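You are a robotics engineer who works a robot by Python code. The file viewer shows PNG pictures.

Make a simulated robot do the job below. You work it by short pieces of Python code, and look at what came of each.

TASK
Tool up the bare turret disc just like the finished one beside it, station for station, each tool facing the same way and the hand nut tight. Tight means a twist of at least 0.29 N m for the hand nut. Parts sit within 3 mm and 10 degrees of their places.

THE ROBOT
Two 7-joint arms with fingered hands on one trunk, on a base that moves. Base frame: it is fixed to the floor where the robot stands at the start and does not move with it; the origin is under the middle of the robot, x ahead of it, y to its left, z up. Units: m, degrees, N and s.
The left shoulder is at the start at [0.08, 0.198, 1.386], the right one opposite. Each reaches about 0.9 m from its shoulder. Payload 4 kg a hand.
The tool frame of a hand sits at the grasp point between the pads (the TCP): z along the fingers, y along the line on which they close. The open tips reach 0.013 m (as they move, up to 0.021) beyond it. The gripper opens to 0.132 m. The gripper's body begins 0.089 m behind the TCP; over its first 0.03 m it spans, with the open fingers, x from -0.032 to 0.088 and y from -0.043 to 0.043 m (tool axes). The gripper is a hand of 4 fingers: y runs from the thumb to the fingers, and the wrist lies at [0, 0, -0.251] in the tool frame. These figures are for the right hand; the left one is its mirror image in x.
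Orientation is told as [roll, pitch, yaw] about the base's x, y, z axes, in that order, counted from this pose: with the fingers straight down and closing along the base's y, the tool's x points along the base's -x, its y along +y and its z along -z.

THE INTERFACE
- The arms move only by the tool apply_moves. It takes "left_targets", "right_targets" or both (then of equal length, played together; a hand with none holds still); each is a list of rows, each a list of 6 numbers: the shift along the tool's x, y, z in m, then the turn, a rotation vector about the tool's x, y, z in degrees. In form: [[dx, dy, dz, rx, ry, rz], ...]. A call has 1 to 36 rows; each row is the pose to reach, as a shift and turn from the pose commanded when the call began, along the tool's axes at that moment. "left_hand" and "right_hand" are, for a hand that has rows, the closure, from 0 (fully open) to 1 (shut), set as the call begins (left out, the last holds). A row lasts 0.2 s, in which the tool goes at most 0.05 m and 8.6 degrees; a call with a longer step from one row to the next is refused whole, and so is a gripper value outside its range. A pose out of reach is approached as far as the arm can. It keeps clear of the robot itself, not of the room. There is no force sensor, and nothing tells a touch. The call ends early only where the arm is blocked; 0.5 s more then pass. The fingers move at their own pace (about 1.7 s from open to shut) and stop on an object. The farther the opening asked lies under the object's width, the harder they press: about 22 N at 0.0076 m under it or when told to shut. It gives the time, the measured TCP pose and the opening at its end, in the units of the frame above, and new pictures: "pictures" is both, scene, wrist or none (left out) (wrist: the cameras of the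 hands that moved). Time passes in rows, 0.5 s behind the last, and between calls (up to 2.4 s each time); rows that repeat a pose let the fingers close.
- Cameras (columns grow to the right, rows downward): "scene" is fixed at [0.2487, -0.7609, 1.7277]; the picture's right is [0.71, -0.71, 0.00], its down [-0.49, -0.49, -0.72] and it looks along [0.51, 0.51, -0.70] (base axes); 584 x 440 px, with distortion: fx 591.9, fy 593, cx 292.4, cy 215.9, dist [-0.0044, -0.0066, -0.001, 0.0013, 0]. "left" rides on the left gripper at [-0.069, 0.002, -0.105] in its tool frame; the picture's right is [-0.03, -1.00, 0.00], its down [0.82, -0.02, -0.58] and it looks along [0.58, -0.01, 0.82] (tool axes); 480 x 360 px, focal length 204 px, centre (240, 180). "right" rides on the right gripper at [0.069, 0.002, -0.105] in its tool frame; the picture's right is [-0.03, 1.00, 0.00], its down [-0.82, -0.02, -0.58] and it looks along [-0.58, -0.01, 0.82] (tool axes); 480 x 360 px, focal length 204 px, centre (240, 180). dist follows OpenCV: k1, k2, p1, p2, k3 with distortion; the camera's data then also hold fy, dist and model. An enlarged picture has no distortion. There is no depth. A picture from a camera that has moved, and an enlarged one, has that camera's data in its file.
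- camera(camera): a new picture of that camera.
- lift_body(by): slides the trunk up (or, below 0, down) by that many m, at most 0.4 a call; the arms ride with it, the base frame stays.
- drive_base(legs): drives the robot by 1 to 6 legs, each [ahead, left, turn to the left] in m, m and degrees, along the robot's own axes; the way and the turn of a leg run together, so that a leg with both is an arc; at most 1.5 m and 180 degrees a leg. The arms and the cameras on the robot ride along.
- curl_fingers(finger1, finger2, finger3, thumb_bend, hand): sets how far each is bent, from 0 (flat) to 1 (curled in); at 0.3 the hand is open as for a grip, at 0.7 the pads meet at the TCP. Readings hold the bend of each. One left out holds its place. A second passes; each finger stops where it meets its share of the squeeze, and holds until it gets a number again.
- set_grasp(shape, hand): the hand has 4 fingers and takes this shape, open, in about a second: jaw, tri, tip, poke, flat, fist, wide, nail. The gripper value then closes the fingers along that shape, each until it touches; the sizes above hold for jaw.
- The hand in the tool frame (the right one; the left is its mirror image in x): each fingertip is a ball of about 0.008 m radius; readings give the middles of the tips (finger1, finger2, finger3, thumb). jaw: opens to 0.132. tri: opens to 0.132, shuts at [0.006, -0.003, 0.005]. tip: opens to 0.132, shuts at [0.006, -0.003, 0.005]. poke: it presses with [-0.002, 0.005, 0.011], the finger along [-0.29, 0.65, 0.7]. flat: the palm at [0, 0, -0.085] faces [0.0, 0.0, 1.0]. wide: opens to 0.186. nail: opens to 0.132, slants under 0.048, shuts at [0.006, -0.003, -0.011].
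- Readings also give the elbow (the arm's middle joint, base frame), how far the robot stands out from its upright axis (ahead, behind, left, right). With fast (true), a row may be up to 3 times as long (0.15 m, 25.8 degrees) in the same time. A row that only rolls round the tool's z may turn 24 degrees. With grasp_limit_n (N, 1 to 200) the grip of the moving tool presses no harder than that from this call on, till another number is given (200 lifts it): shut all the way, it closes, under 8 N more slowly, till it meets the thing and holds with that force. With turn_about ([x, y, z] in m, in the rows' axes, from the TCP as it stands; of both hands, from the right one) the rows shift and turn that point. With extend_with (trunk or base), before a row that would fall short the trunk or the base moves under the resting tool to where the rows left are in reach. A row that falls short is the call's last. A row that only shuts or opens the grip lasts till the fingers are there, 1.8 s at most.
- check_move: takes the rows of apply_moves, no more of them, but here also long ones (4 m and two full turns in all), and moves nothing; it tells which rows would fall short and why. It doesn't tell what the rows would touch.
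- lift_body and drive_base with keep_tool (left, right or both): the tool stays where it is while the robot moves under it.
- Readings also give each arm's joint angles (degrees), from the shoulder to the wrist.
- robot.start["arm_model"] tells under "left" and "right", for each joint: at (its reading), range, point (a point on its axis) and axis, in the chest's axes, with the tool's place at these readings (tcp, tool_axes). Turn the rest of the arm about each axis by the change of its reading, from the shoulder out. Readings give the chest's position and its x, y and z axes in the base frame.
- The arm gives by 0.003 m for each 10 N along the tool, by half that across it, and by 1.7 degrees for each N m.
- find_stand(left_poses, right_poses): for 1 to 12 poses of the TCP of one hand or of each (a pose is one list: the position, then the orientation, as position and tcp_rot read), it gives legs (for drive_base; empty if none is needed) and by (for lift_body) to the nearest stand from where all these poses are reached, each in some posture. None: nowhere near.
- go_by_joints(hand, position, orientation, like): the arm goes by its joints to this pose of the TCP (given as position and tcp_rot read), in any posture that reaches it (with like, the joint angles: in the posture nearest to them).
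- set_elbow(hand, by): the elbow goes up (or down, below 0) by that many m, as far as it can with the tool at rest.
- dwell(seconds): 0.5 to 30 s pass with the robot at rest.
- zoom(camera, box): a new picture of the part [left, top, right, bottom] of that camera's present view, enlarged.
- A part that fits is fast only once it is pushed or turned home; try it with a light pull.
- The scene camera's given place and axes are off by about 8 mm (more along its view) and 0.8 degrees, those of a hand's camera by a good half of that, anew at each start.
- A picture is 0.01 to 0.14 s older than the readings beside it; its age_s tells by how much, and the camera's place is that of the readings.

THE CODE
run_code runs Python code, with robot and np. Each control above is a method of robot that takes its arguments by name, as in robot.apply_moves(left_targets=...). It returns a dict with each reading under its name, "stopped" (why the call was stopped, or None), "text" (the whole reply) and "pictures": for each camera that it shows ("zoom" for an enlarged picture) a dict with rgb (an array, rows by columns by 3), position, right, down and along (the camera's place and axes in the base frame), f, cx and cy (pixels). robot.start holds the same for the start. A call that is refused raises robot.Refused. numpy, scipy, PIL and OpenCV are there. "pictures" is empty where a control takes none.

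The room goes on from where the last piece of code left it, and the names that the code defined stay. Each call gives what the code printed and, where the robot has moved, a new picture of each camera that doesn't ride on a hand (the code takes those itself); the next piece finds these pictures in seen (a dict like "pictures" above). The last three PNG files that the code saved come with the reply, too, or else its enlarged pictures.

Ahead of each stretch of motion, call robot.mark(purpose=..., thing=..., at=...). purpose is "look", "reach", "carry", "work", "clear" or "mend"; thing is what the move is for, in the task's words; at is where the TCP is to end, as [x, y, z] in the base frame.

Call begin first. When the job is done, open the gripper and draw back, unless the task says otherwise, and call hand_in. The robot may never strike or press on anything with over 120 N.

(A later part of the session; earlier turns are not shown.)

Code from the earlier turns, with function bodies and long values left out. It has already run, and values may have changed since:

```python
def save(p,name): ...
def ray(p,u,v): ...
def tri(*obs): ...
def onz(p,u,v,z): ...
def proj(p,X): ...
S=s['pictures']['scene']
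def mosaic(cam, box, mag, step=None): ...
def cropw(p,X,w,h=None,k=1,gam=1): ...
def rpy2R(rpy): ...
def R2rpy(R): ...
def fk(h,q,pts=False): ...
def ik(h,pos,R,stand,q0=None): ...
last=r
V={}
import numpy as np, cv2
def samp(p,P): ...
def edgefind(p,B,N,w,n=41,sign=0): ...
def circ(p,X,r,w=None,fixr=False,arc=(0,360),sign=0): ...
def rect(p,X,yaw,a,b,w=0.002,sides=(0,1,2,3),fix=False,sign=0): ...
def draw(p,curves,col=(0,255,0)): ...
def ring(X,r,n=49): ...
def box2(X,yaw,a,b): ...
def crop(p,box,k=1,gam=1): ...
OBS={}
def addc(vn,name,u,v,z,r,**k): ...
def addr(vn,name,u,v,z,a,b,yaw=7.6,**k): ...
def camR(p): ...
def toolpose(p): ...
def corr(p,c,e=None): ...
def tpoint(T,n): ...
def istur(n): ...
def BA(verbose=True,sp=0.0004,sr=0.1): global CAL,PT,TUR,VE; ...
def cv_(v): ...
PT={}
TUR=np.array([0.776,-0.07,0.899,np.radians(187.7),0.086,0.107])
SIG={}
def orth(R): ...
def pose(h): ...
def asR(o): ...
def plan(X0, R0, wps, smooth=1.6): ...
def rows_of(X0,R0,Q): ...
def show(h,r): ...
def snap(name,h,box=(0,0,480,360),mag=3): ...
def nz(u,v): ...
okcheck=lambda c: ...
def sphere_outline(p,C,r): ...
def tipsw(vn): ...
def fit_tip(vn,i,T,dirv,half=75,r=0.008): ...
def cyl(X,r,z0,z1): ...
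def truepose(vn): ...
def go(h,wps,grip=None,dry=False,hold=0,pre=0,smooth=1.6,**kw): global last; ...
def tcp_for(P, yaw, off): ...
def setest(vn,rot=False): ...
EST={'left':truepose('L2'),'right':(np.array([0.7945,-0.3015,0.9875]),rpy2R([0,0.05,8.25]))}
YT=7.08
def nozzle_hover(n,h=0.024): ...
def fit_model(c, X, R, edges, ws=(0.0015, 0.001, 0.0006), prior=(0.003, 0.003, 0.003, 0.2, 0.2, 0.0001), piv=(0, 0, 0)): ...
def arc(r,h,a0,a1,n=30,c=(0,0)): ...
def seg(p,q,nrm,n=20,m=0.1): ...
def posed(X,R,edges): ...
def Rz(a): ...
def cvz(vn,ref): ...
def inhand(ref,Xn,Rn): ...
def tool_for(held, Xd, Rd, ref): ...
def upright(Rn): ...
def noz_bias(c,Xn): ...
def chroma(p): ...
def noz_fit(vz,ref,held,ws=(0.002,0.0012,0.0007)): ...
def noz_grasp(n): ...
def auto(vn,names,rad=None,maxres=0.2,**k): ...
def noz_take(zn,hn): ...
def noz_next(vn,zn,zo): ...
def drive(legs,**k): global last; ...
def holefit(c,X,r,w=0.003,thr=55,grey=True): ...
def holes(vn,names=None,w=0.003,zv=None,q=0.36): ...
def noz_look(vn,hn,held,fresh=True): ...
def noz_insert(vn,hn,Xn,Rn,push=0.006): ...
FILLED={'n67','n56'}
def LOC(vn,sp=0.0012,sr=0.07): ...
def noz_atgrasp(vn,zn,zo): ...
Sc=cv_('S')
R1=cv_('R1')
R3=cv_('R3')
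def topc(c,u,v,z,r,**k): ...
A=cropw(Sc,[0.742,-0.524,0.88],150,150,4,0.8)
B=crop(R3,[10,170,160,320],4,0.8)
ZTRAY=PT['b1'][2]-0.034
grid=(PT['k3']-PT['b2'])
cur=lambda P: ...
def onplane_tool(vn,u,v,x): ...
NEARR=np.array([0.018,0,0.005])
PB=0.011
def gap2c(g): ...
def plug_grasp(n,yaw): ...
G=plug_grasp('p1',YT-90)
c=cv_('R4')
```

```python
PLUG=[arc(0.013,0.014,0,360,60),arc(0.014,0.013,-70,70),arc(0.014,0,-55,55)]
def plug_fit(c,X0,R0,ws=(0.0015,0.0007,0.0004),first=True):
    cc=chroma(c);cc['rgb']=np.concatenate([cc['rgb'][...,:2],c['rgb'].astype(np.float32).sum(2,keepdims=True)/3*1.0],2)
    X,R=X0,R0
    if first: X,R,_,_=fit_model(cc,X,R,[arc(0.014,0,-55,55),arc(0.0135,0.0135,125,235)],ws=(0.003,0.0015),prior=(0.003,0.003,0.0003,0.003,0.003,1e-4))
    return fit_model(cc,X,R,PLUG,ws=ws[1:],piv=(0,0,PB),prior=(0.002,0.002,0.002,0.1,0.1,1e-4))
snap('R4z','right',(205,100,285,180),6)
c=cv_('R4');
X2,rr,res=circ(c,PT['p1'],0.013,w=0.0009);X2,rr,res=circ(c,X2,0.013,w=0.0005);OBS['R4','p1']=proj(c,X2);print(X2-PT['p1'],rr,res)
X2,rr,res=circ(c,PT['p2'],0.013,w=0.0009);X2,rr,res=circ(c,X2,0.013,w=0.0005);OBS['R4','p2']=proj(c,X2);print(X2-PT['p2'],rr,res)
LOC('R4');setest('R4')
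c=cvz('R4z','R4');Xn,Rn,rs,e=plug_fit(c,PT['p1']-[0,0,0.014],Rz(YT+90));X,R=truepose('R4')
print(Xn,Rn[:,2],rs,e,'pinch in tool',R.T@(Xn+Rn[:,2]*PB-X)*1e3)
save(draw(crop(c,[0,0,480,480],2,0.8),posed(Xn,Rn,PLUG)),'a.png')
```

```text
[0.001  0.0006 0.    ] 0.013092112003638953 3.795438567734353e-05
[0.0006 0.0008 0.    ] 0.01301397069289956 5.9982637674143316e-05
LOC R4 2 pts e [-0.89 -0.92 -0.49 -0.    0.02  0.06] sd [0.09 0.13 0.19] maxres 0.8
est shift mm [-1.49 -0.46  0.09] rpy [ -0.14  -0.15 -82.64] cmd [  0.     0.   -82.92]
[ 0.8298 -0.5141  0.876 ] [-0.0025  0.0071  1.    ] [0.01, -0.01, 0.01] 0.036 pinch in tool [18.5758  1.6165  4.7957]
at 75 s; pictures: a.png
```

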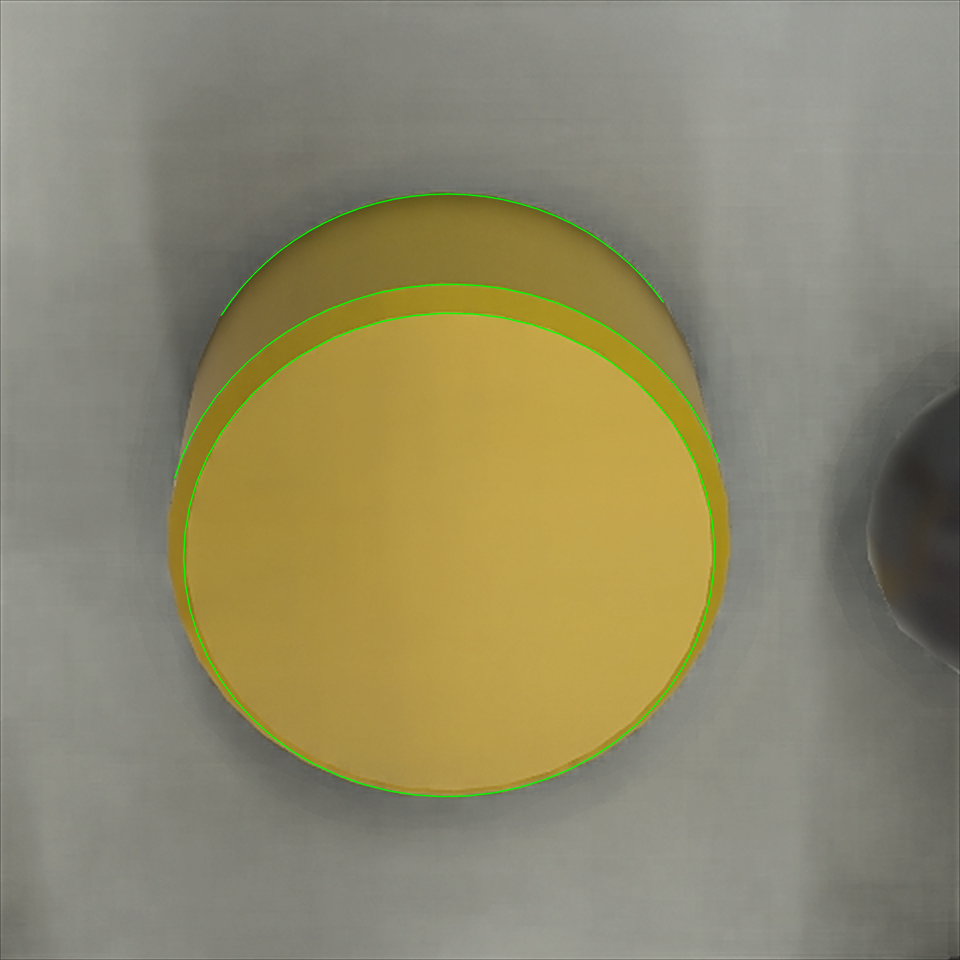

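```python
PLUG=[arc(0.013,0.014,-100,100,40),arc(0.014,0.013,-75,75),arc(0.014,0.013,105,255),arc(0.014,0,-55,55)]
Xn,Rn,rs,e=plug_fit(c,PT['p1']-[0,0,0.014],Rz(YT+90));print(Xn,Rn[:,2],rs,e)
G=plug_grasp('p1',YT-90)
go('right',[(G,YT-90)],grip=1,smooth=0.5,hold=3,grasp_limit_n=18)
t=np.array(last['right_fingertips']);assert t[0,1]-t[3,1]>0.03
ang3=YT-90
T=tcp_for(tpoint(TUR,'h3')+[0,0,PB+0.036],ang3,NEARR)
robot.mark(purpose='carry',thing='blanking plug',at=list(T-[0,0,0.036]))
go('right',[(G+[0,0,0.04],YT-90,0.013),(G+[-0.003,0.025,0.085],YT-90,0.03),(T+[0.004,-0.04,0.022],YT-90,0.04),(T,ang3,0.02)],smooth=2)
snap('R5','right',(0,0,480,330),3);snap('R5z','right',(200,80,280,180),6)
save(crop(V['R5'],[0,0,1440,990],1,0.8),'a.png');save(crop(V['R5z'],[0,0,480,600],1.6,0.8),'b.png')
def scenez(X,w=40,k=2,gam=0.7):
    u,v=proj(cv_(dict(S,cam='scene')),X);z=robot.zoom(camera='scene',box=[int(u-w),int(v-w*0.75),int(u+w),int(v+w*0.75)])['pictures']['zoom'];z['cam']='scene'
    return cv_(crop(z,[0,0,584,443],k,gam))
zz=scenez(tpoint(TUR,'h3')+[0,0,0.025]);save(zz,'c.png')
```

```text
[ 0.8298 -0.5145  0.8747] [-0.0012  0.0029  1.    ] [0.01, -0.01, -0.01, -0.0] 0.02
t 76.7 right [ 0.8327 -0.5311  0.8923] [ -0.1   -0.09 -82.76] read [0.8323, -0.5319, 0.892] gap 0.0213 stopped None
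   tips [[0.0176, 0.021, 0.0053], [-0.0178, 0.015, 0.0049], [-0.0186, -0.0152, 0.0048], [0.0179, -0.0211, 0.0049]] q [42.7, 21.3, 5.1, 75.5, 134.4, 127.5, 92.9]
   rows 4 cam-aim mm [0.6 1.1 1.5] read-aim [0.3 0.3 1.2] chest z 1.4062
t 81.1 right [ 0.7876 -0.1674  0.9529] [ -0.16  -0.25 -82.87] read [0.7865, -0.1673, 0.9535] gap 0.0158 stopped None
   tips [[0.0178, 0.019, 0.0051], [-0.0182, 0.005, 0.0029], [-0.0183, -0.0052, 0.0043], [0.0185, -0.0183, 0.0033]] q [-7.2, -8.0, 29.7, 95.4, 108.3, 161.0, 116.6]
   rows 17 cam-aim mm [0.8 0.3 1.2] read-aim [-0.4  0.5  1.8] chest z 1.4077
at 81 s; pictures: scene, a.png, b.png, c.png
```

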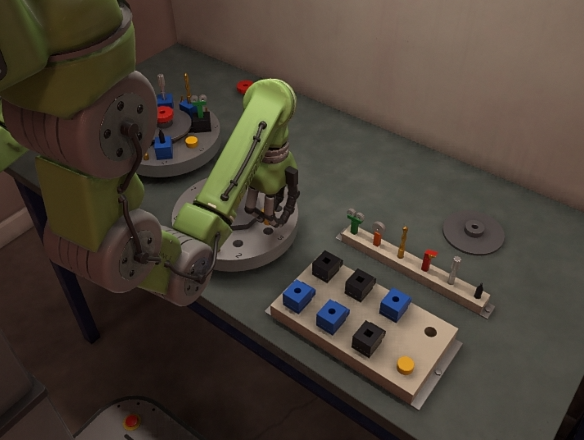

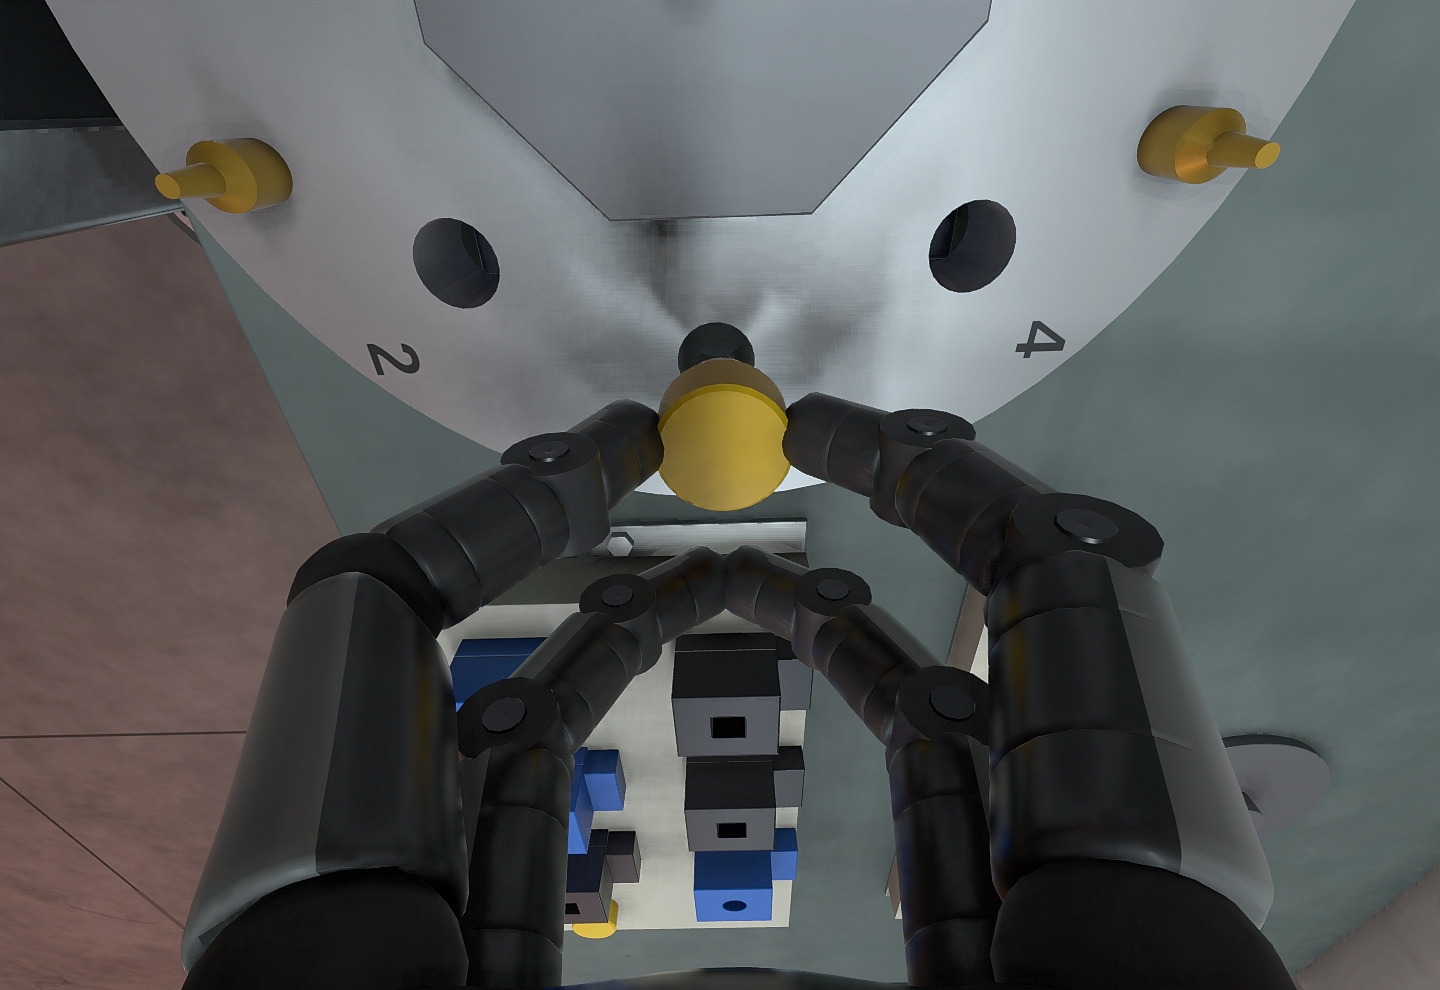

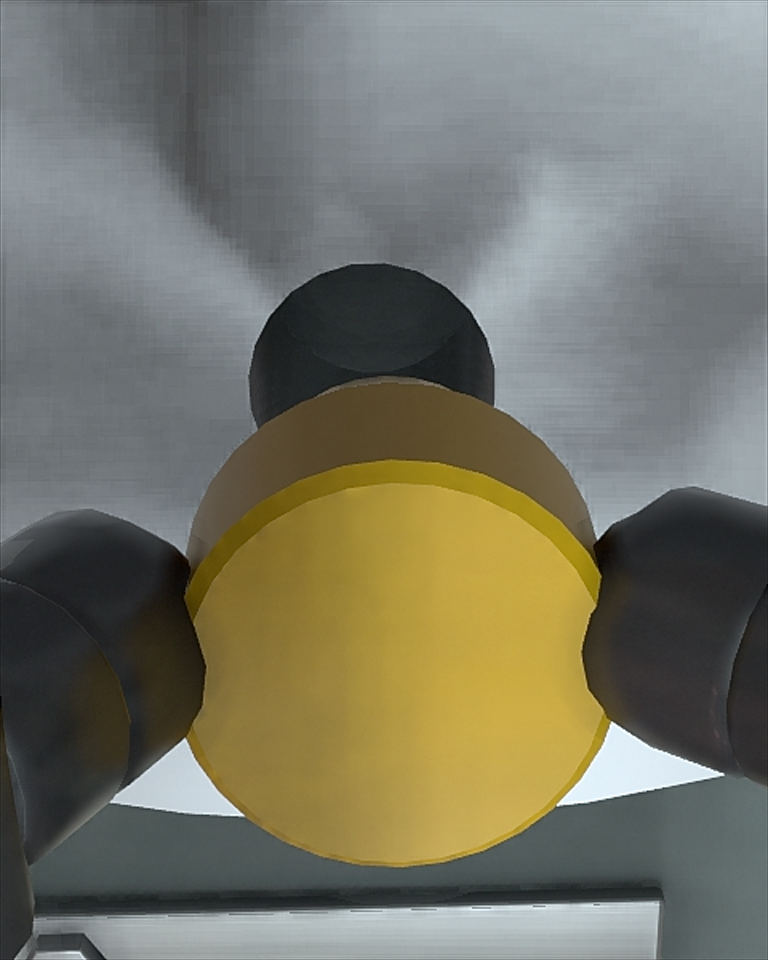

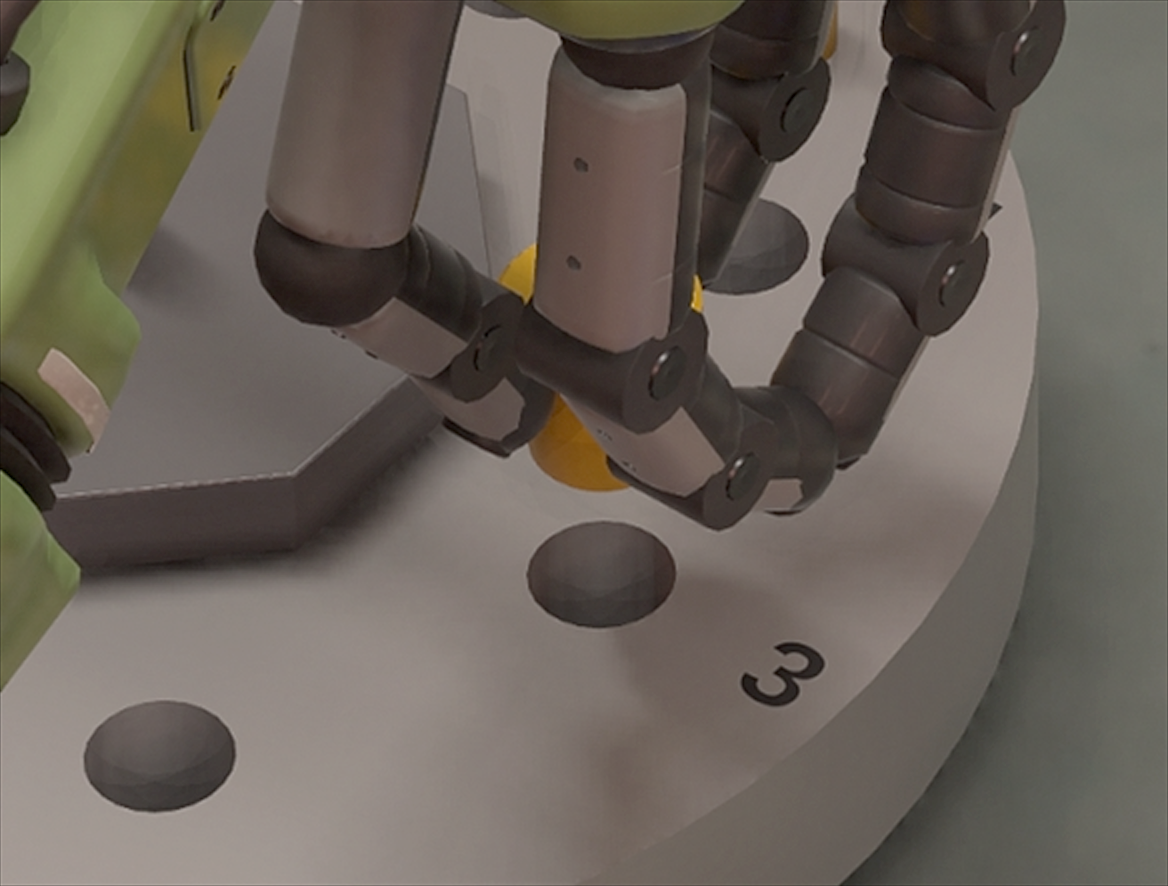

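```python
holes('R5',['h2','h4']);holes('R5',['h3'],zv='R5z',q=0.3)
OBS['S','p2']=proj(Sc,circ(Sc,PT['p2'],0.013,w=0.0005)[0]);OBS['R3','p2']=proj(R3,circ(R3,PT['p2'],0.013,w=0.0005)[0]);OBS['R1','p1']=proj(R1,circ(R1,PT['p1'],0.013,w=0.0005)[0])
auto('R5',['k1','k2','b3'],w=0.003)
BA(1);setest('R5')
def plug_meas(vn,held,Hc):
    X,R=truepose(vn);c=cvz(vn+'z',vn)
    Xn,Rn,rs,e=plug_fit(c,X+R@held[0],R@held[1])
    print('plug base',Xn,'axis',Rn[:,2],rs,e,'pinch in tool',(R.T@(Xn+Rn[:,2]*PB-X)*1e3).round(2),'base-hole',((Xn-Hc)*1e3).round(2))
    d=draw(crop(c,[0,0,480,600],1.6,0.8),posed(Xn,Rn,PLUG));d=draw(d,[ring(Hc,0.0101),ring(Hc,0.014)],(255,0,0));save(d,'b.png')
    return Xn,Rn
pheld0=(NEARR+[0,0,PB],np.diag([1.,-1,-1]))
Hc=tpoint(TUR,'h3');Xn,Rn=plug_meas('R5',pheld0,Hc)
zz=scenez(Hc+[0,0,0.025],25)
save(draw(zz,[ring(Xn-Rn[:,2]*L,0.0098) for L in(0.012,0.016)]+[ring(Hc,0.0101)]),'c.png')
```

```text
R5 h2(0.4,-0.7|0.99) h4(0.5,-1.2|0.99)
R5 h3(0.3,-0.9|0.58)
R5 k1 shift mm [ 0.17 -1.1 ] r 6.18 res 0.047 
R5 k2 shift mm [-0.51 -1.3 ] r 6.37 res 0.028 
R5 b3 shift mm [-0.32 -1.89] r 6.05 res 0.191 
scene [ -4.42  -5.71 -25.14  -0.07   0.01   0.51] +- [1.44 1.47 1.23 0.07 0.07 0.05]
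left [ 3.31  2.3   3.18  0.27 -0.04 -0.06] +- [0.15 0.15 0.16 0.05 0.05 0.04]
right [-1.   -1.77 -3.58 -0.22  0.09  0.62] +- [0.21 0.2  0.19 0.06 0.06 0.05]
turret [ 0.7738 -0.0624  0.8998] 187.1 [0.0881 0.1091] +- [0.18 0.2  0.25]
  b1 [ 0.7128 -0.3021  0.9089] [0.25 0.3  0.3 ]
  b2 [ 0.7221 -0.3766  0.9089] [0.29 0.34 0.31]
  b3 [ 0.8207 -0.44    0.9089] [0.36 0.4  0.32]
  k1 [ 0.8023 -0.2909  0.9088] [0.26 0.3  0.3 ]
  k2 [ 0.8114 -0.3654  0.9089] [0.31 0.34 0.31]
  k3 [ 0.7311 -0.4511  0.9089] [0.33 0.41 0.31]
  p1 [ 0.83   -0.5143  0.8888] [0.41 0.49 0.43]
  p2 [ 0.7406 -0.5253  0.8888] [0.39 0.47 0.4 ]
  z1 [0.6189 0.2914 0.8898] [0.32 0.38 0.33]
  z2 [0.6251 0.2417 0.8898] [0.29 0.34 0.33]
  z3 [0.6312 0.1921 0.8898] [0.27 0.31 0.32]
  z4 [0.6374 0.1424 0.8898] [0.25 0.28 0.31]
rms 0.31 bad []
est shift mm [0.6  1.28 1.14] rpy [ -0.17  -0.23 -82.73] cmd [  0.     0.   -82.92]
plug base [ 0.786  -0.15    0.9378] axis [0.0138 0.001  0.9999] [-0.0, 0.0, 0.0, 0.01] 0.033 pinch in tool [16.55  0.83  3.98] base-hole [ 1.35 -0.14 38.04]
at 81 s; pictures: b.png, c.png
```

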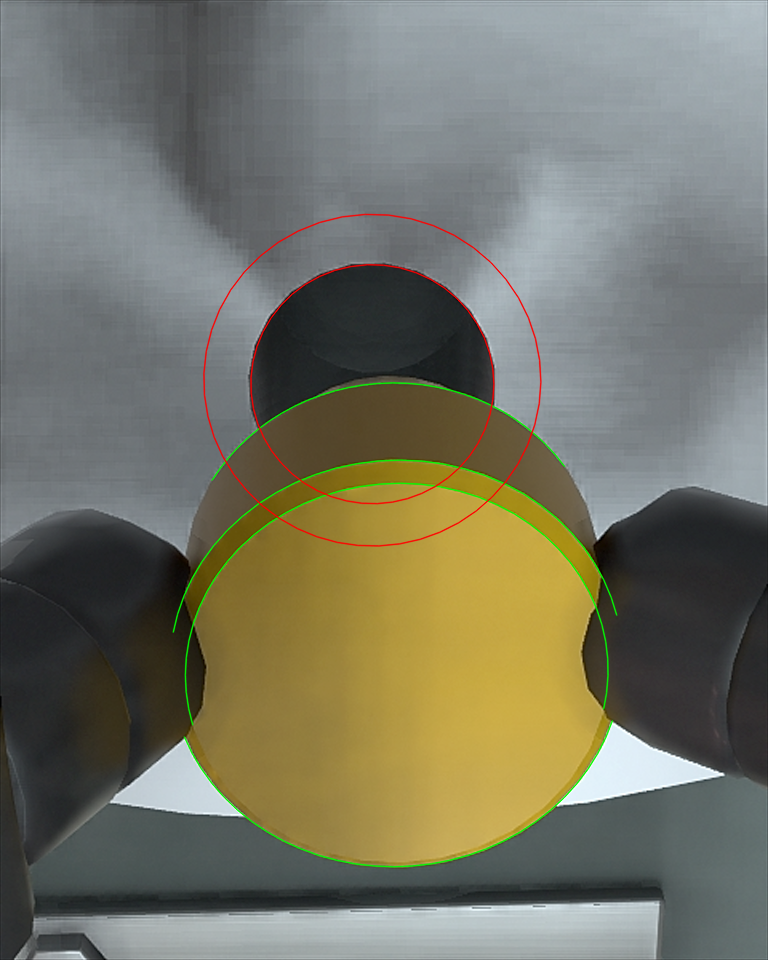

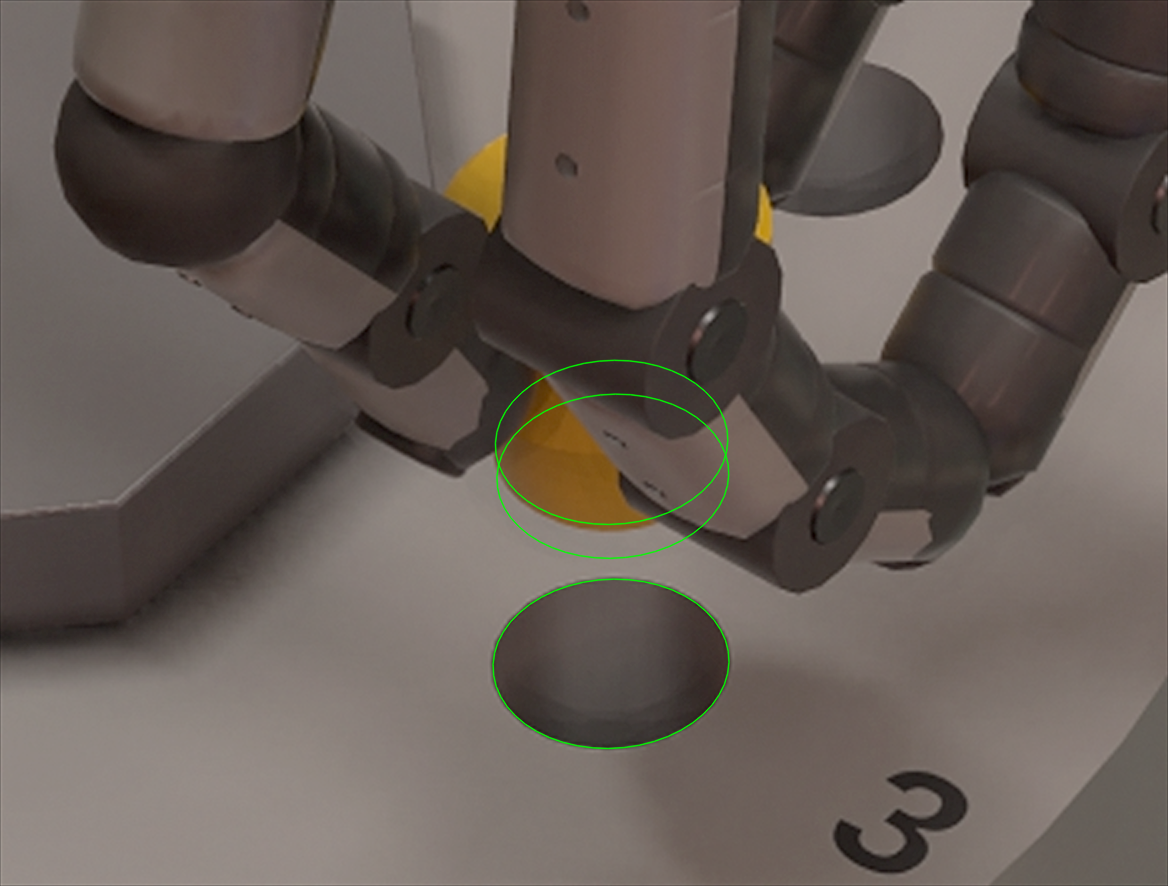

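```python
def plug_look(vn,hn,held):
    snap(vn,'right',(0,0,480,330),3);snap(vn+'z','right',(200,80,280,180),6)
    holes(vn,[n for n in ['h%d'%i for i in range(1,9)] if n not in FILLED and n!=hn])
    if hn not in FILLED: holes(vn,[hn],zv=vn+'z',q=0.3)
    LOC(vn);return plug_meas(vn,held,tpoint(TUR,hn))
hl=inhand('R5',Xn,Rn)
go('right',[(*tool_for(hl,Hc+[0,0,0.0175],upright(Rn),'R5'),0.008)],smooth=1)
Xn,Rn=plug_look('R6','h3',hl);setest('R6')
def plug_insert(vn,hn,Xn,Rn,push=0.006):
    hl=inhand(vn,Xn,Rn);Hc=tpoint(TUR,hn);Ru=upright(Rn)
    W=[(*tool_for(hl,Hc+[0,0,z],Ru,vn),v) for z,v in[(0.0165,0.003),(0.009,0.004),(-push,0.005)]]
    robot.mark(purpose='work',thing='blanking plug (push home)',at=list(W[-1][0]+[0,0,push]))
    go('right',W,smooth=0.6);FILLED.add(hn)
    r=plug_look(vn+'s',hn,hl);print('lag',(truepose(vn+'s')[0]-EST['right'][0])*1e3);return r
if np.linalg.norm((Xn-Hc)[:2])<0.002 and Xn[2]-Hc[2]>0.016: Xn,Rn=plug_insert('R6','h3',Xn,Rn)
```

```text
t 82.2 right [ 0.7871 -0.1663  0.9306] [  0.62  -0.   -82.91] read [0.7872, -0.1671, 0.9333] gap 0.0158 stopped None
   tips [[0.0178, 0.019, 0.0051], [-0.0182, 0.005, 0.0029], [-0.0183, -0.0052, 0.0043], [0.0185, -0.0183, 0.0033]] q [-7.3, -5.2, 20.6, 99.7, 116.2, 152.2, 124.6]
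   rows 4 cam-aim mm [ 1.2  0.1 -1.7] read-aim [ 1.3 -0.7  1. ] chest z 1.4077
R6 h2(1.3,0.9|1.00) h4(0.1,0.4|1.00)
R6 xh3(0.5,0.9|0.29)
LOC R6 2 pts e [-0.59 -0.34  1.44 -0.    0.02  0.13] sd [0.09 0.07 0.15] maxres 0.8
plug base [ 0.7853 -0.1501  0.917 ] axis [ 0.0007 -0.0061  1.    ] [-0.0, 0.01, -0.01, 0.02] 0.033 pinch in tool [16.48  0.81  4.08] base-hole [ 0.56 -0.25 17.18]
est shift mm [ 0.57 -0.26 -0.3 ] rpy [  0.6   -0.   -82.78] cmd [  0.79  -0.04 -82.92]
t 83.7 right [ 0.786  -0.1649  0.9143] [  1.14  -0.26 -82.67] read [0.786, -0.1661, 0.9143] gap 0.0158 stopped None
   tips [[0.0178, 0.019, 0.0051], [-0.0182, 0.005, 0.0029], [-0.0183, -0.0052, 0.0043], [0.0185, -0.0183, 0.0033]] q [-7.5, -3.9, 15.7, 100.5, 122.0, 144.9, 130.7]
   rows 6 cam-aim mm [0.  1.4 5.4] read-aim [0.1 0.2 5.4] chest z 1.4072
R6s h2(-0.0,1.1|0.83) h4(0.7,1.3|0.75)
LOC R6s 2 pts e [-0.31 -1.38 -0.66 -0.   -0.   -0.01] sd [0.08 0.07 0.15] maxres 0.1
plug base [ 0.7847 -0.1501  0.8994] axis [-0.0026  0.0027  1.    ] [0.0, 0.02, -0.01, -0.0] 0.024 pinch in tool [16.2   1.02  3.16] base-hole [-0.   -0.27 -0.36]
lag [-0.2648 -0.0066  4.6895]
at 84 s; pictures: scene, b.png
```

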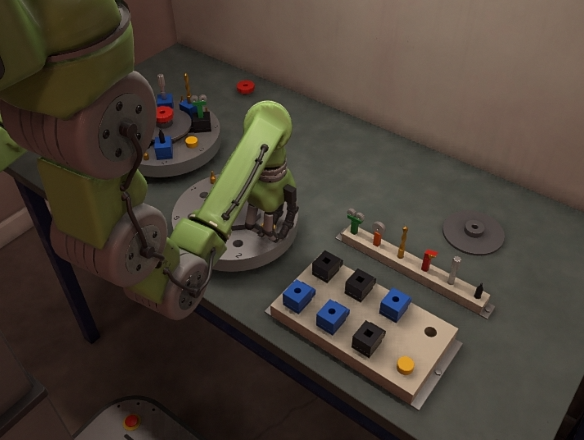

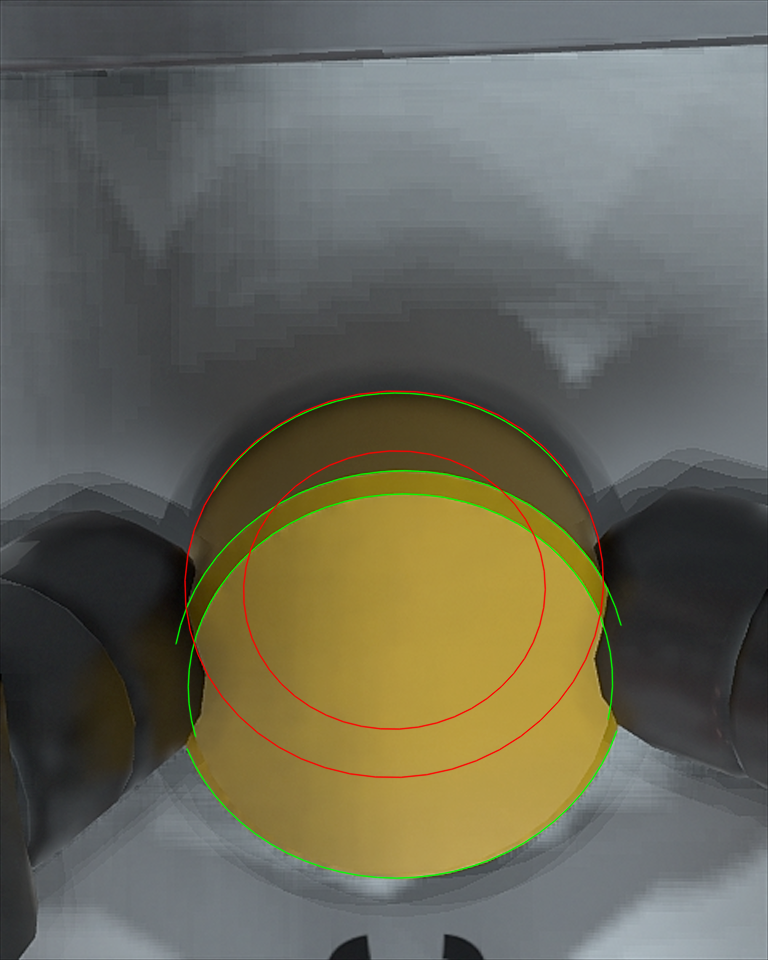

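```python
HD=0.008
def hold_grasp(n): return PT[n]+[0,0,-HD+0.005]
X0,R0_=EST['right'];e0=R2rpy(R0_);G=hold_grasp('b1')
robot.mark(purpose='reach',thing='blue tool holder',at=list(G))
go('right',[(X0+[0,0,0.006],e0,0.003),(X0+[0,0,0.035],YT-90,0.02),(X0+[-0.015,-0.03,0.048],YT-90,0.035),(G+[0.005,0.01,0.04],YT-90,0.035),(G,YT-90,0.015)],grip=gap2c(0.056),smooth=2)
snap('R7','right',(0,0,480,330),3);snap('R7z','right',(180,110,300,230),6)
save(crop(V['R7'],[0,0,1440,990],1,0.8),'a.png');save(crop(V['R7z'],[0,0,720,720],1.4,0.8),'b.png')
```

```text
t 87.7 right [ 0.7117 -0.3042  0.9049] [  0.09  -0.08 -82.93] read [0.7124, -0.3029, 0.9071] gap 0.0556 stopped None
   tips [[0.0182, 0.0347, 0.005], [-0.0172, 0.0361, 0.0051], [-0.0177, -0.036, 0.005], [0.0182, -0.0361, 0.0047]] q [16.8, -20.2, 20.0, 111.4, 122.6, 144.5, 106.9]
   rows 13 cam-aim mm [-1.1 -2.2 -1. ] read-aim [-0.4 -0.8  1.2] chest z 1.4065
at 88 s; pictures: scene, a.png, b.png
```

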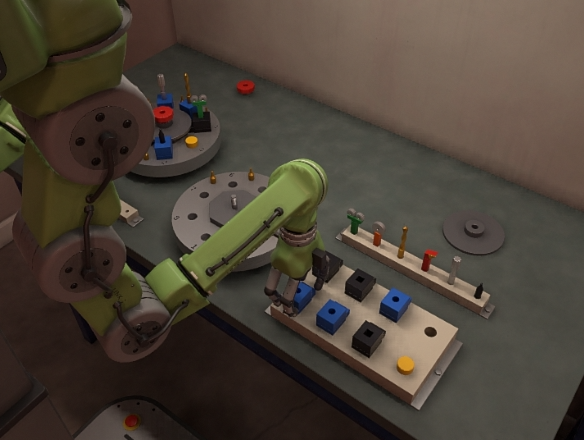

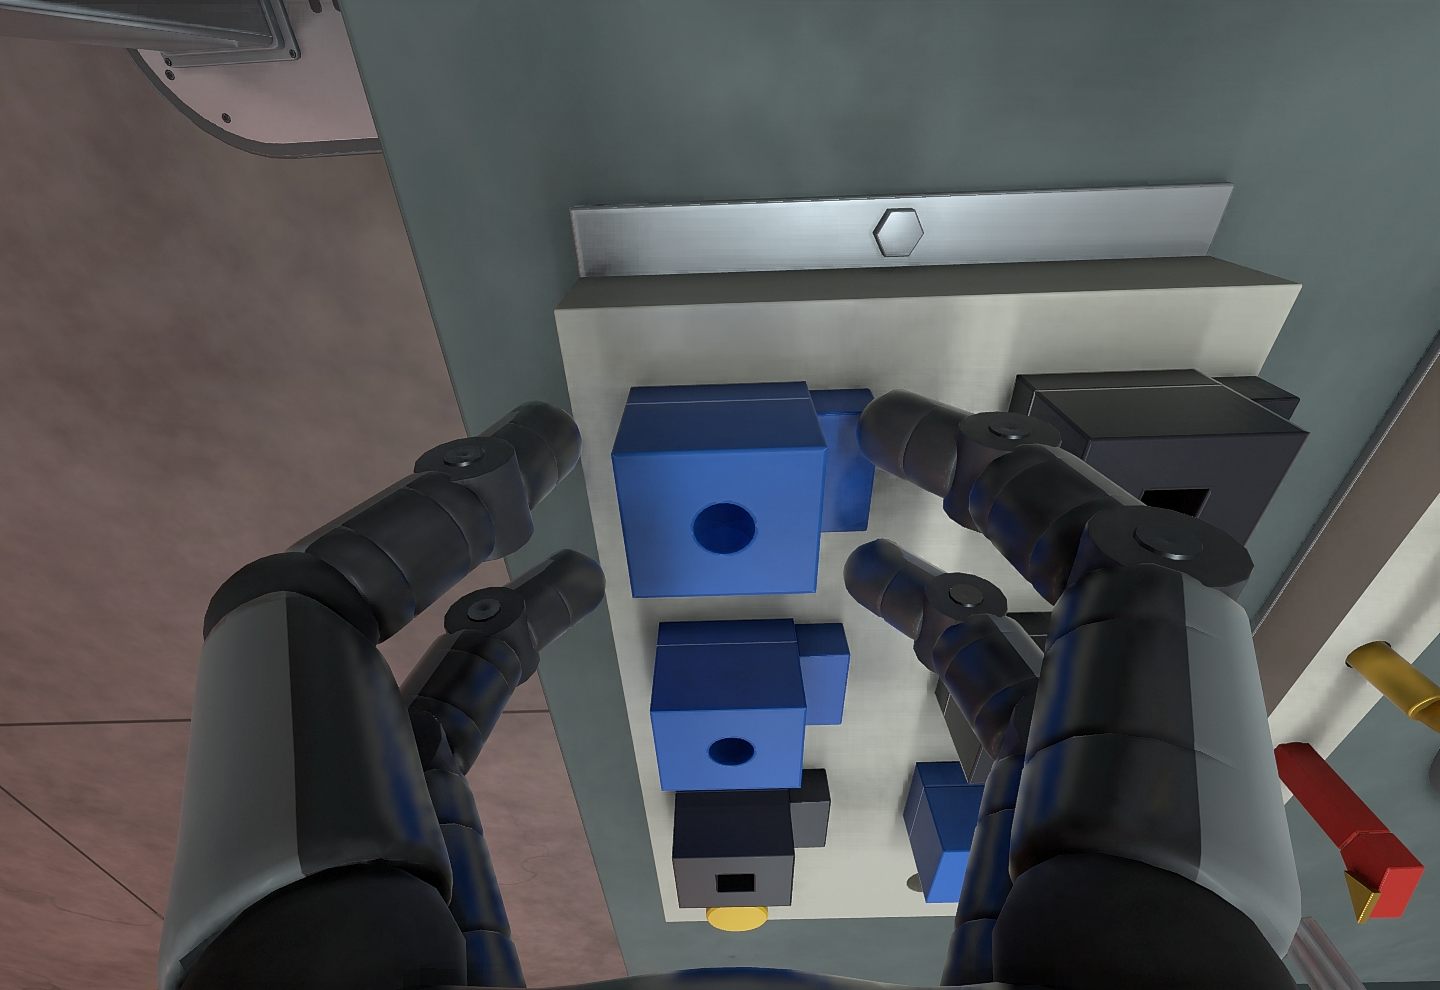

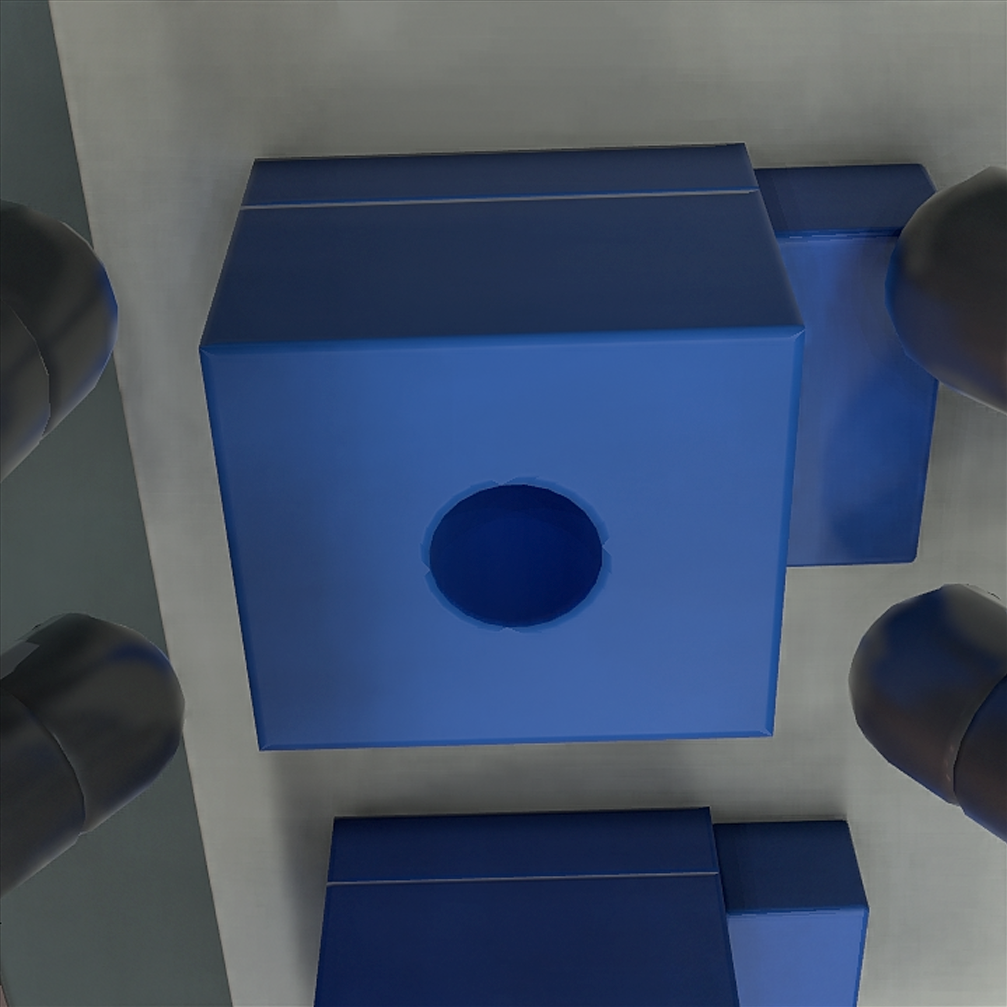

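```python
lib11=r'''
def holder_edges(kind,sd,full=True):
    a,b,h=0.020,0.018,0.034
    E=[seg([-a,-sd*b,h],[a,-sd*b,h],[0,-sd,0],30,0.15),seg([-a,-b,h],[-a,b,h],[-1,0,0],16,0.25),seg([a,-b,h],[a,b,h],[1,0,0],16,0.25),
       seg([-a,sd*b,0],[a,sd*b,0],[0,sd,0],30,0.1),seg([-a,sd*b,0],[-a,sd*b,h],[-1,0,0],8,0.05)]
    if kind=='b': E.append(arc(0.00625,h,0,360,48))
    else:
        q=0.00625
        E+=[seg([q,-q,h],[q,q,h],[1,0,0],12),seg([-q,-q,h],[-q,q,h],[-1,0,0],12),seg([-q,q,h],[q,q,h],[0,1,0],12),seg([-q,-q,h],[q,-q,h],[0,-1,0],12)]
    return E
def holder_fit(vn,kind,sd,X0,R0,ws=(0.003,0.0015,0.0008,0.0005),pr=0.1):
    c=cvz(vn+'z',vn);E=holder_edges(kind,sd)
    Xn,Rn,rs,e=fit_model(c,X0,R0,E,ws=ws,piv=(0,0,0.026),prior=(0.003,0.003,0.003,pr,pr,pr))
    X,R=truepose(vn)
    print('holder base',Xn,'axis',Rn[:,2],'yaw',round(np.degrees(np.arctan2(Rn[1,0],Rn[0,0])),2),rs,e,'grip pt in tool',(R.T@(Xn+Rn[:,2]*0.026-X)*1e3).round(2))
    Hh,Ww=c['rgb'].shape[:2]
    return Xn,Rn,draw(crop(c,[0,0,Ww,Hh],1.2,0.7),posed(Xn,Rn,E))
def hold_at(vn,n,sd,others):
    auto(vn,[n]+others,w=0.004,sign=1);LOC(vn);setest(vn)
    Xn,Rn,d=holder_fit(vn,n[0],sd,PT[n]-[0,0,0.034],Rz(YT));print('vs map',(Xn-PT[n]+[0,0,0.034])*1e3);save(d,'b.png');return Xn,Rn
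'''
exec(lib11)
Xn,Rn=hold_at('R7','b1',1,['b2','k3'])
```

```text
R7 b1 shift mm [-0.98 -0.19] r 6.27 res 0.028 
R7 b2 shift mm [-1.25  0.43] r 6.19 res 0.046 
R7 k3 shift mm [-1.16  1.25] r 6.11 res 0.063 
LOC R7 3 pts e [ 0.96  0.78  0.87 -0.02 -0.    0.  ] sd [0.09 0.26 0.28] maxres 1.4
est shift mm [-0.17 -1.38 -0.1 ] rpy [  0.09  -0.1  -82.92] cmd [  0.     0.   -82.92]
holder base [ 0.7127 -0.302   0.8751] axis [0.0045 0.0054 1.    ] yaw 6.79 [-0.04, 0.22, 0.01, -0.01, 0.37, 0.06] 0.046 grip pt in tool [1.54 0.3  4.68]
vs map [-0.1683  0.037   0.2235]
at 88 s; pictures: b.png
```

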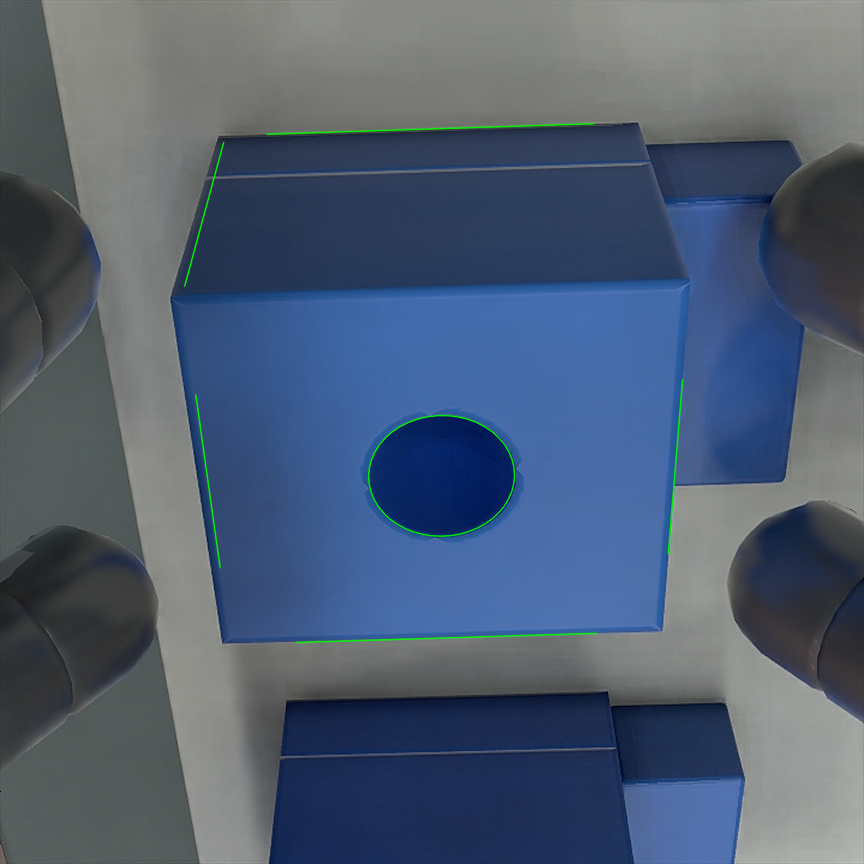

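```python
c=cvz('R7z','R7');X0=PT['b1']-[0,0,0.034];R0=Rz(YT)
def edge_offsets(c,X,R,E,ww=0.0015):
    out=[]
    for B,N,Tn in E:
        Bw=X+B@R.T;Nw=N@R.T;t,g=edgefind(c,Bw,Nw,ww,n=61);out.append(round(float(np.median(t))*1e3,2))
    return out
print(edge_offsets(c,X0,R0,holder_edges('b',1)))
print('toe',edge_offsets(c,X0,R0,[seg([0.035,-0.014,0.014],[0.035,0.0,0.014],[1,0,0]),seg([0.021,0.016,0],[0.033,0.016,0],[0,1,0]),seg([0.022,-0.016,0.014],[0.033,-0.016,0.014],[0,-1,0])]))
c2=cv_('R1')
for n in('k1','b1'): print(n,edge_offsets(c2,PT[n]-[0,0,0.034],R0,[seg([0.02,-0.018,0.034],[0.02,0.018,0.034],[1,0,0]),seg([-0.02,-0.018,0.034],[-0.02,0.018,0.034],[-1,0,0]),seg([-0.02,-0.018,0],[-0.02,0.018,0],[-1,0,0]),seg([-0.0,0.018,0.034],[0.02,0.018,0.034],[0,1,0]),seg([-0.0,-0.018,0.034],[0.02,-0.018,0.034],[0,-1,0])]))
```

```text
[-0.01, 0.92, 0.05, -0.0, 0.89, 0.1]
toe [0.16, -0.39, -0.32]
k1 [-0.7, 0.92, 0.93, -0.13, -0.1]
b1 [-0.59, 1.23, 1.23, -0.0, -0.04]
at 88 s; pictures: none, as the robot has not moved
```

```python
lib12=r'''
def holder_edges(kind,sd,full=True):
    a,a2,b,h=0.020,0.021,0.018,0.034
    E=[seg([-a,-sd*b,h],[a,-sd*b,h],[0,-sd,0],30,0.15),seg([-a2,-b,h],[-a2,b,h],[-1,0,0],16,0.25),seg([a,-b,h],[a,b,h],[1,0,0],16,0.25),
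       seg([-a,sd*b,0],[a,sd*b,0],[0,sd,0],30,0.1),seg([-a2,sd*b,0],[-a2,sd*b,0.012],[-1,0,0],8,0.1)]
    if kind=='b': E.append(arc(0.00633,h,0,360,48))
    else:
        q=0.00625
        E+=[seg([q,-q,h],[q,q,h],[1,0,0],12),seg([-q,-q,h],[-q,q,h],[-1,0,0],12),seg([-q,q,h],[q,q,h],[0,1,0],12),seg([-q,-q,h],[q,-q,h],[0,-1,0],12)]
    return E
def hold_grasp(n): return PT[n]+[0,0,-HD+0.005]-0.0005*Rz(YT)[:,0]
def toe_yaw(k): return np.degrees(TUR[3])+45*(k-1)-180
def hold_take(n,yaw0,k,yaw1,hov):
    G=hold_grasp(n)
    go('right',[(G,yaw0)],grip=1,smooth=0.5,hold=3,grasp_limit_n=22)
    assert 0.028<last['right_finger_gap']<0.045
    T=tpoint(TUR,'h%d'%k)+[0,0,0.034-HD+0.005+hov]-0.0005*Rz(toe_yaw(k))[:,0]
    robot.mark(purpose='carry',thing='tool holder to station %d'%k,at=list(T-[0,0,hov]))
    u=(T-G)*[1,1,0];u/=np.linalg.norm(u);zt=ZCARRY
    a=G+[0,0,0.042];b=G+0.02*u;b[2]=zt-0.008;c_=T-0.02*u;c_[2]=zt
    go('right',[(a,yaw0,0.013),(b,yaw0+0.12*(yaw1-yaw0),0.03),(c_,yaw1-0.06*(yaw1-yaw0),0.04),(T+[0,0,0.012],yaw1,0.025),(T,yaw1,0.012)],smooth=1.8)
def hold_look(vn,k,kind,sd,held=None):
    hn='h%d'%k;Hc=tpoint(TUR,hn)
    snap(vn,'right',(0,0,480,330),3);snap(vn+'z','right',(180,90,300,230),6)
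    holes(vn,[n for n in ['h%d'%i for i in range(1,9)] if n not in FILLED and n!=hn])
    if hn not in FILLED: holes(vn,[hn],zv=vn+'z',q=0.3)
    extra(vn);LOC(vn)
    X,R=truepose(vn)
    if held is None: held=(np.array([0,0.0005*sd,0.031]),asR(YT-90*sd).T@Rz(YT))
    Xn,Rn,d=holder_fit(vn,kind,sd,X+R@held[0],R@held[1])
    print('base-hole',((Xn-Hc)*1e3).round(2),'yaw err',round((np.degrees(np.arctan2(Rn[1,0],Rn[0,0]))-toe_yaw(k)+180)%360-180,2))
    save(draw(d,[ring(Hc,0.0101)],(255,0,0)),'b.png');save(crop(V[vn],[0,0,1440,990],0.8,0.8),'a.png')
    return Xn,Rn
def extra(vn):
    c=cv_(vn)
    for n in EXTRA:
        X=PT[n]
        if (X-c['position'])@c['along']<0.03: continue
        uv=proj(c,ring(X,0.008));Hh,Ww=c['rgb'].shape[:2]
        if uv.min()<0 or uv[:,0].max()>Ww or uv[:,1].max()>Hh: continue
        if n[0]=='B': X2,rr,res=circ(c,X,0.00633,w=0.003,sign=1);ok=abs(rr-0.00633)<0.0003 and res<0.00008
        elif n[0]=='K': X2,yw,a,b,res=rect(c,X,YAWS[n],0.00625,0.00625,w=0.003,sign=1);ok=max(abs(a-0.00625),abs(b-0.00625))<0.0003 and res<0.00008
        elif n[0]=='P':
            X2,rr,res=circ(chroma(c),X-[0,0,0.0005],0.0138,w=0.003);X2,rr,res=circ(c,X2+[0,0,0.0005],0.013,w=0.0005);ok=abs(rr-0.013)<0.0002 and res<0.00008
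        if ok: OBS[vn,n]=proj(c,X2);SIG[vn,n]=1.5;print('  ',n,((X2-X)[:2]*1e3).round(1),end='')
'''
exec(lib12)
EXTRA=[];YAWS={};ZCARRY=1.005
Xn,Rn,d=holder_fit('R7','b',1,PT['b1']-[0,0,0.034],Rz(YT))
hold_take('b1',YT-90,2,YT-45,0.040)
Xn,Rn=hold_look('R8',2,'b',1);setest('R8')
zz=scenez(tpoint(TUR,'h2')+[0,0,0.03],35)
save(draw(zz,[ring(Xn-Rn[:,2]*L,0.0098) for L in(0.024,0.030)]+[ring(tpoint(TUR,'h2'),0.0101)]),'c.png')
```

```text
holder base [ 0.713  -0.3021  0.8748] axis [-0.0024 -0.0002  1.    ] yaw 6.96 [-0.0, -0.01, -0.01, 0.0, -0.0, 0.02] 0.019 grip pt in tool [1.34 0.41 4.93]
t 89.0 right [ 0.7106 -0.3017  0.9052] [ -0.02  -0.09 -82.72] read [0.7109, -0.3022, 0.9058] gap 0.0366 stopped None
   tips [[0.0177, 0.0265, 0.005], [-0.0177, 0.0258, 0.0048], [-0.0182, -0.0263, 0.0052], [0.0183, -0.0248, 0.0048]] q [16.3, -20.3, 19.9, 111.6, 122.7, 144.4, 107.4]
   rows 4 cam-aim mm [-1.7  0.5 -0.7] read-aim [-1.4 -0.1 -0.1] chest z 1.4065
t 92.3 right [ 0.7196 -0.1317  0.9716] [  0.02   0.04 -38.1 ] read [0.7199, -0.1307, 0.9717] gap 0.0287 stopped None
   tips [[0.018, 0.0173, 0.0031], [-0.018, 0.0203, 0.0043], [-0.0178, -0.03, 0.0065], [0.0191, -0.0071, -0.0009]] q [-16.9, -28.5, 51.7, 93.5, 111.1, 158.3, 84.3]
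   rows 14 cam-aim mm [0.3 0.7 0.8] read-aim [0.5 1.6 0.9] chest z 1.4065
R8 h1(0.2,-0.9|1.00) h4(0.4,-0.9|0.42) h6(0.4,-0.8|0.97) h7(0.3,-0.8|0.98) h8(0.4,-0.9|0.53)
R8 xh2(0.2,-0.9|0.29)
LOC R8 5 pts e [-0.25  0.91 -0.12 -0.    0.01 -0.  ] sd [0.11 0.1  0.21] maxres 0.8
holder base [ 0.7208 -0.1305  0.9468] axis [-0.1387  0.0693  0.9879] yaw 53.81 [0.0, -0.02, -0.03, -0.0, 0.56, -0.04] 0.132 grip pt in tool [ 3.    0.22 -1.08]
base-hole [ 1.07  1.4  47.05] yaw err 1.71
est shift mm [-0.    1.58  0.66] rpy [  0.01   0.05 -38.1 ] cmd [  0.     0.   -37.92]
at 92 s; pictures: scene, b.png, a.png, c.png
```

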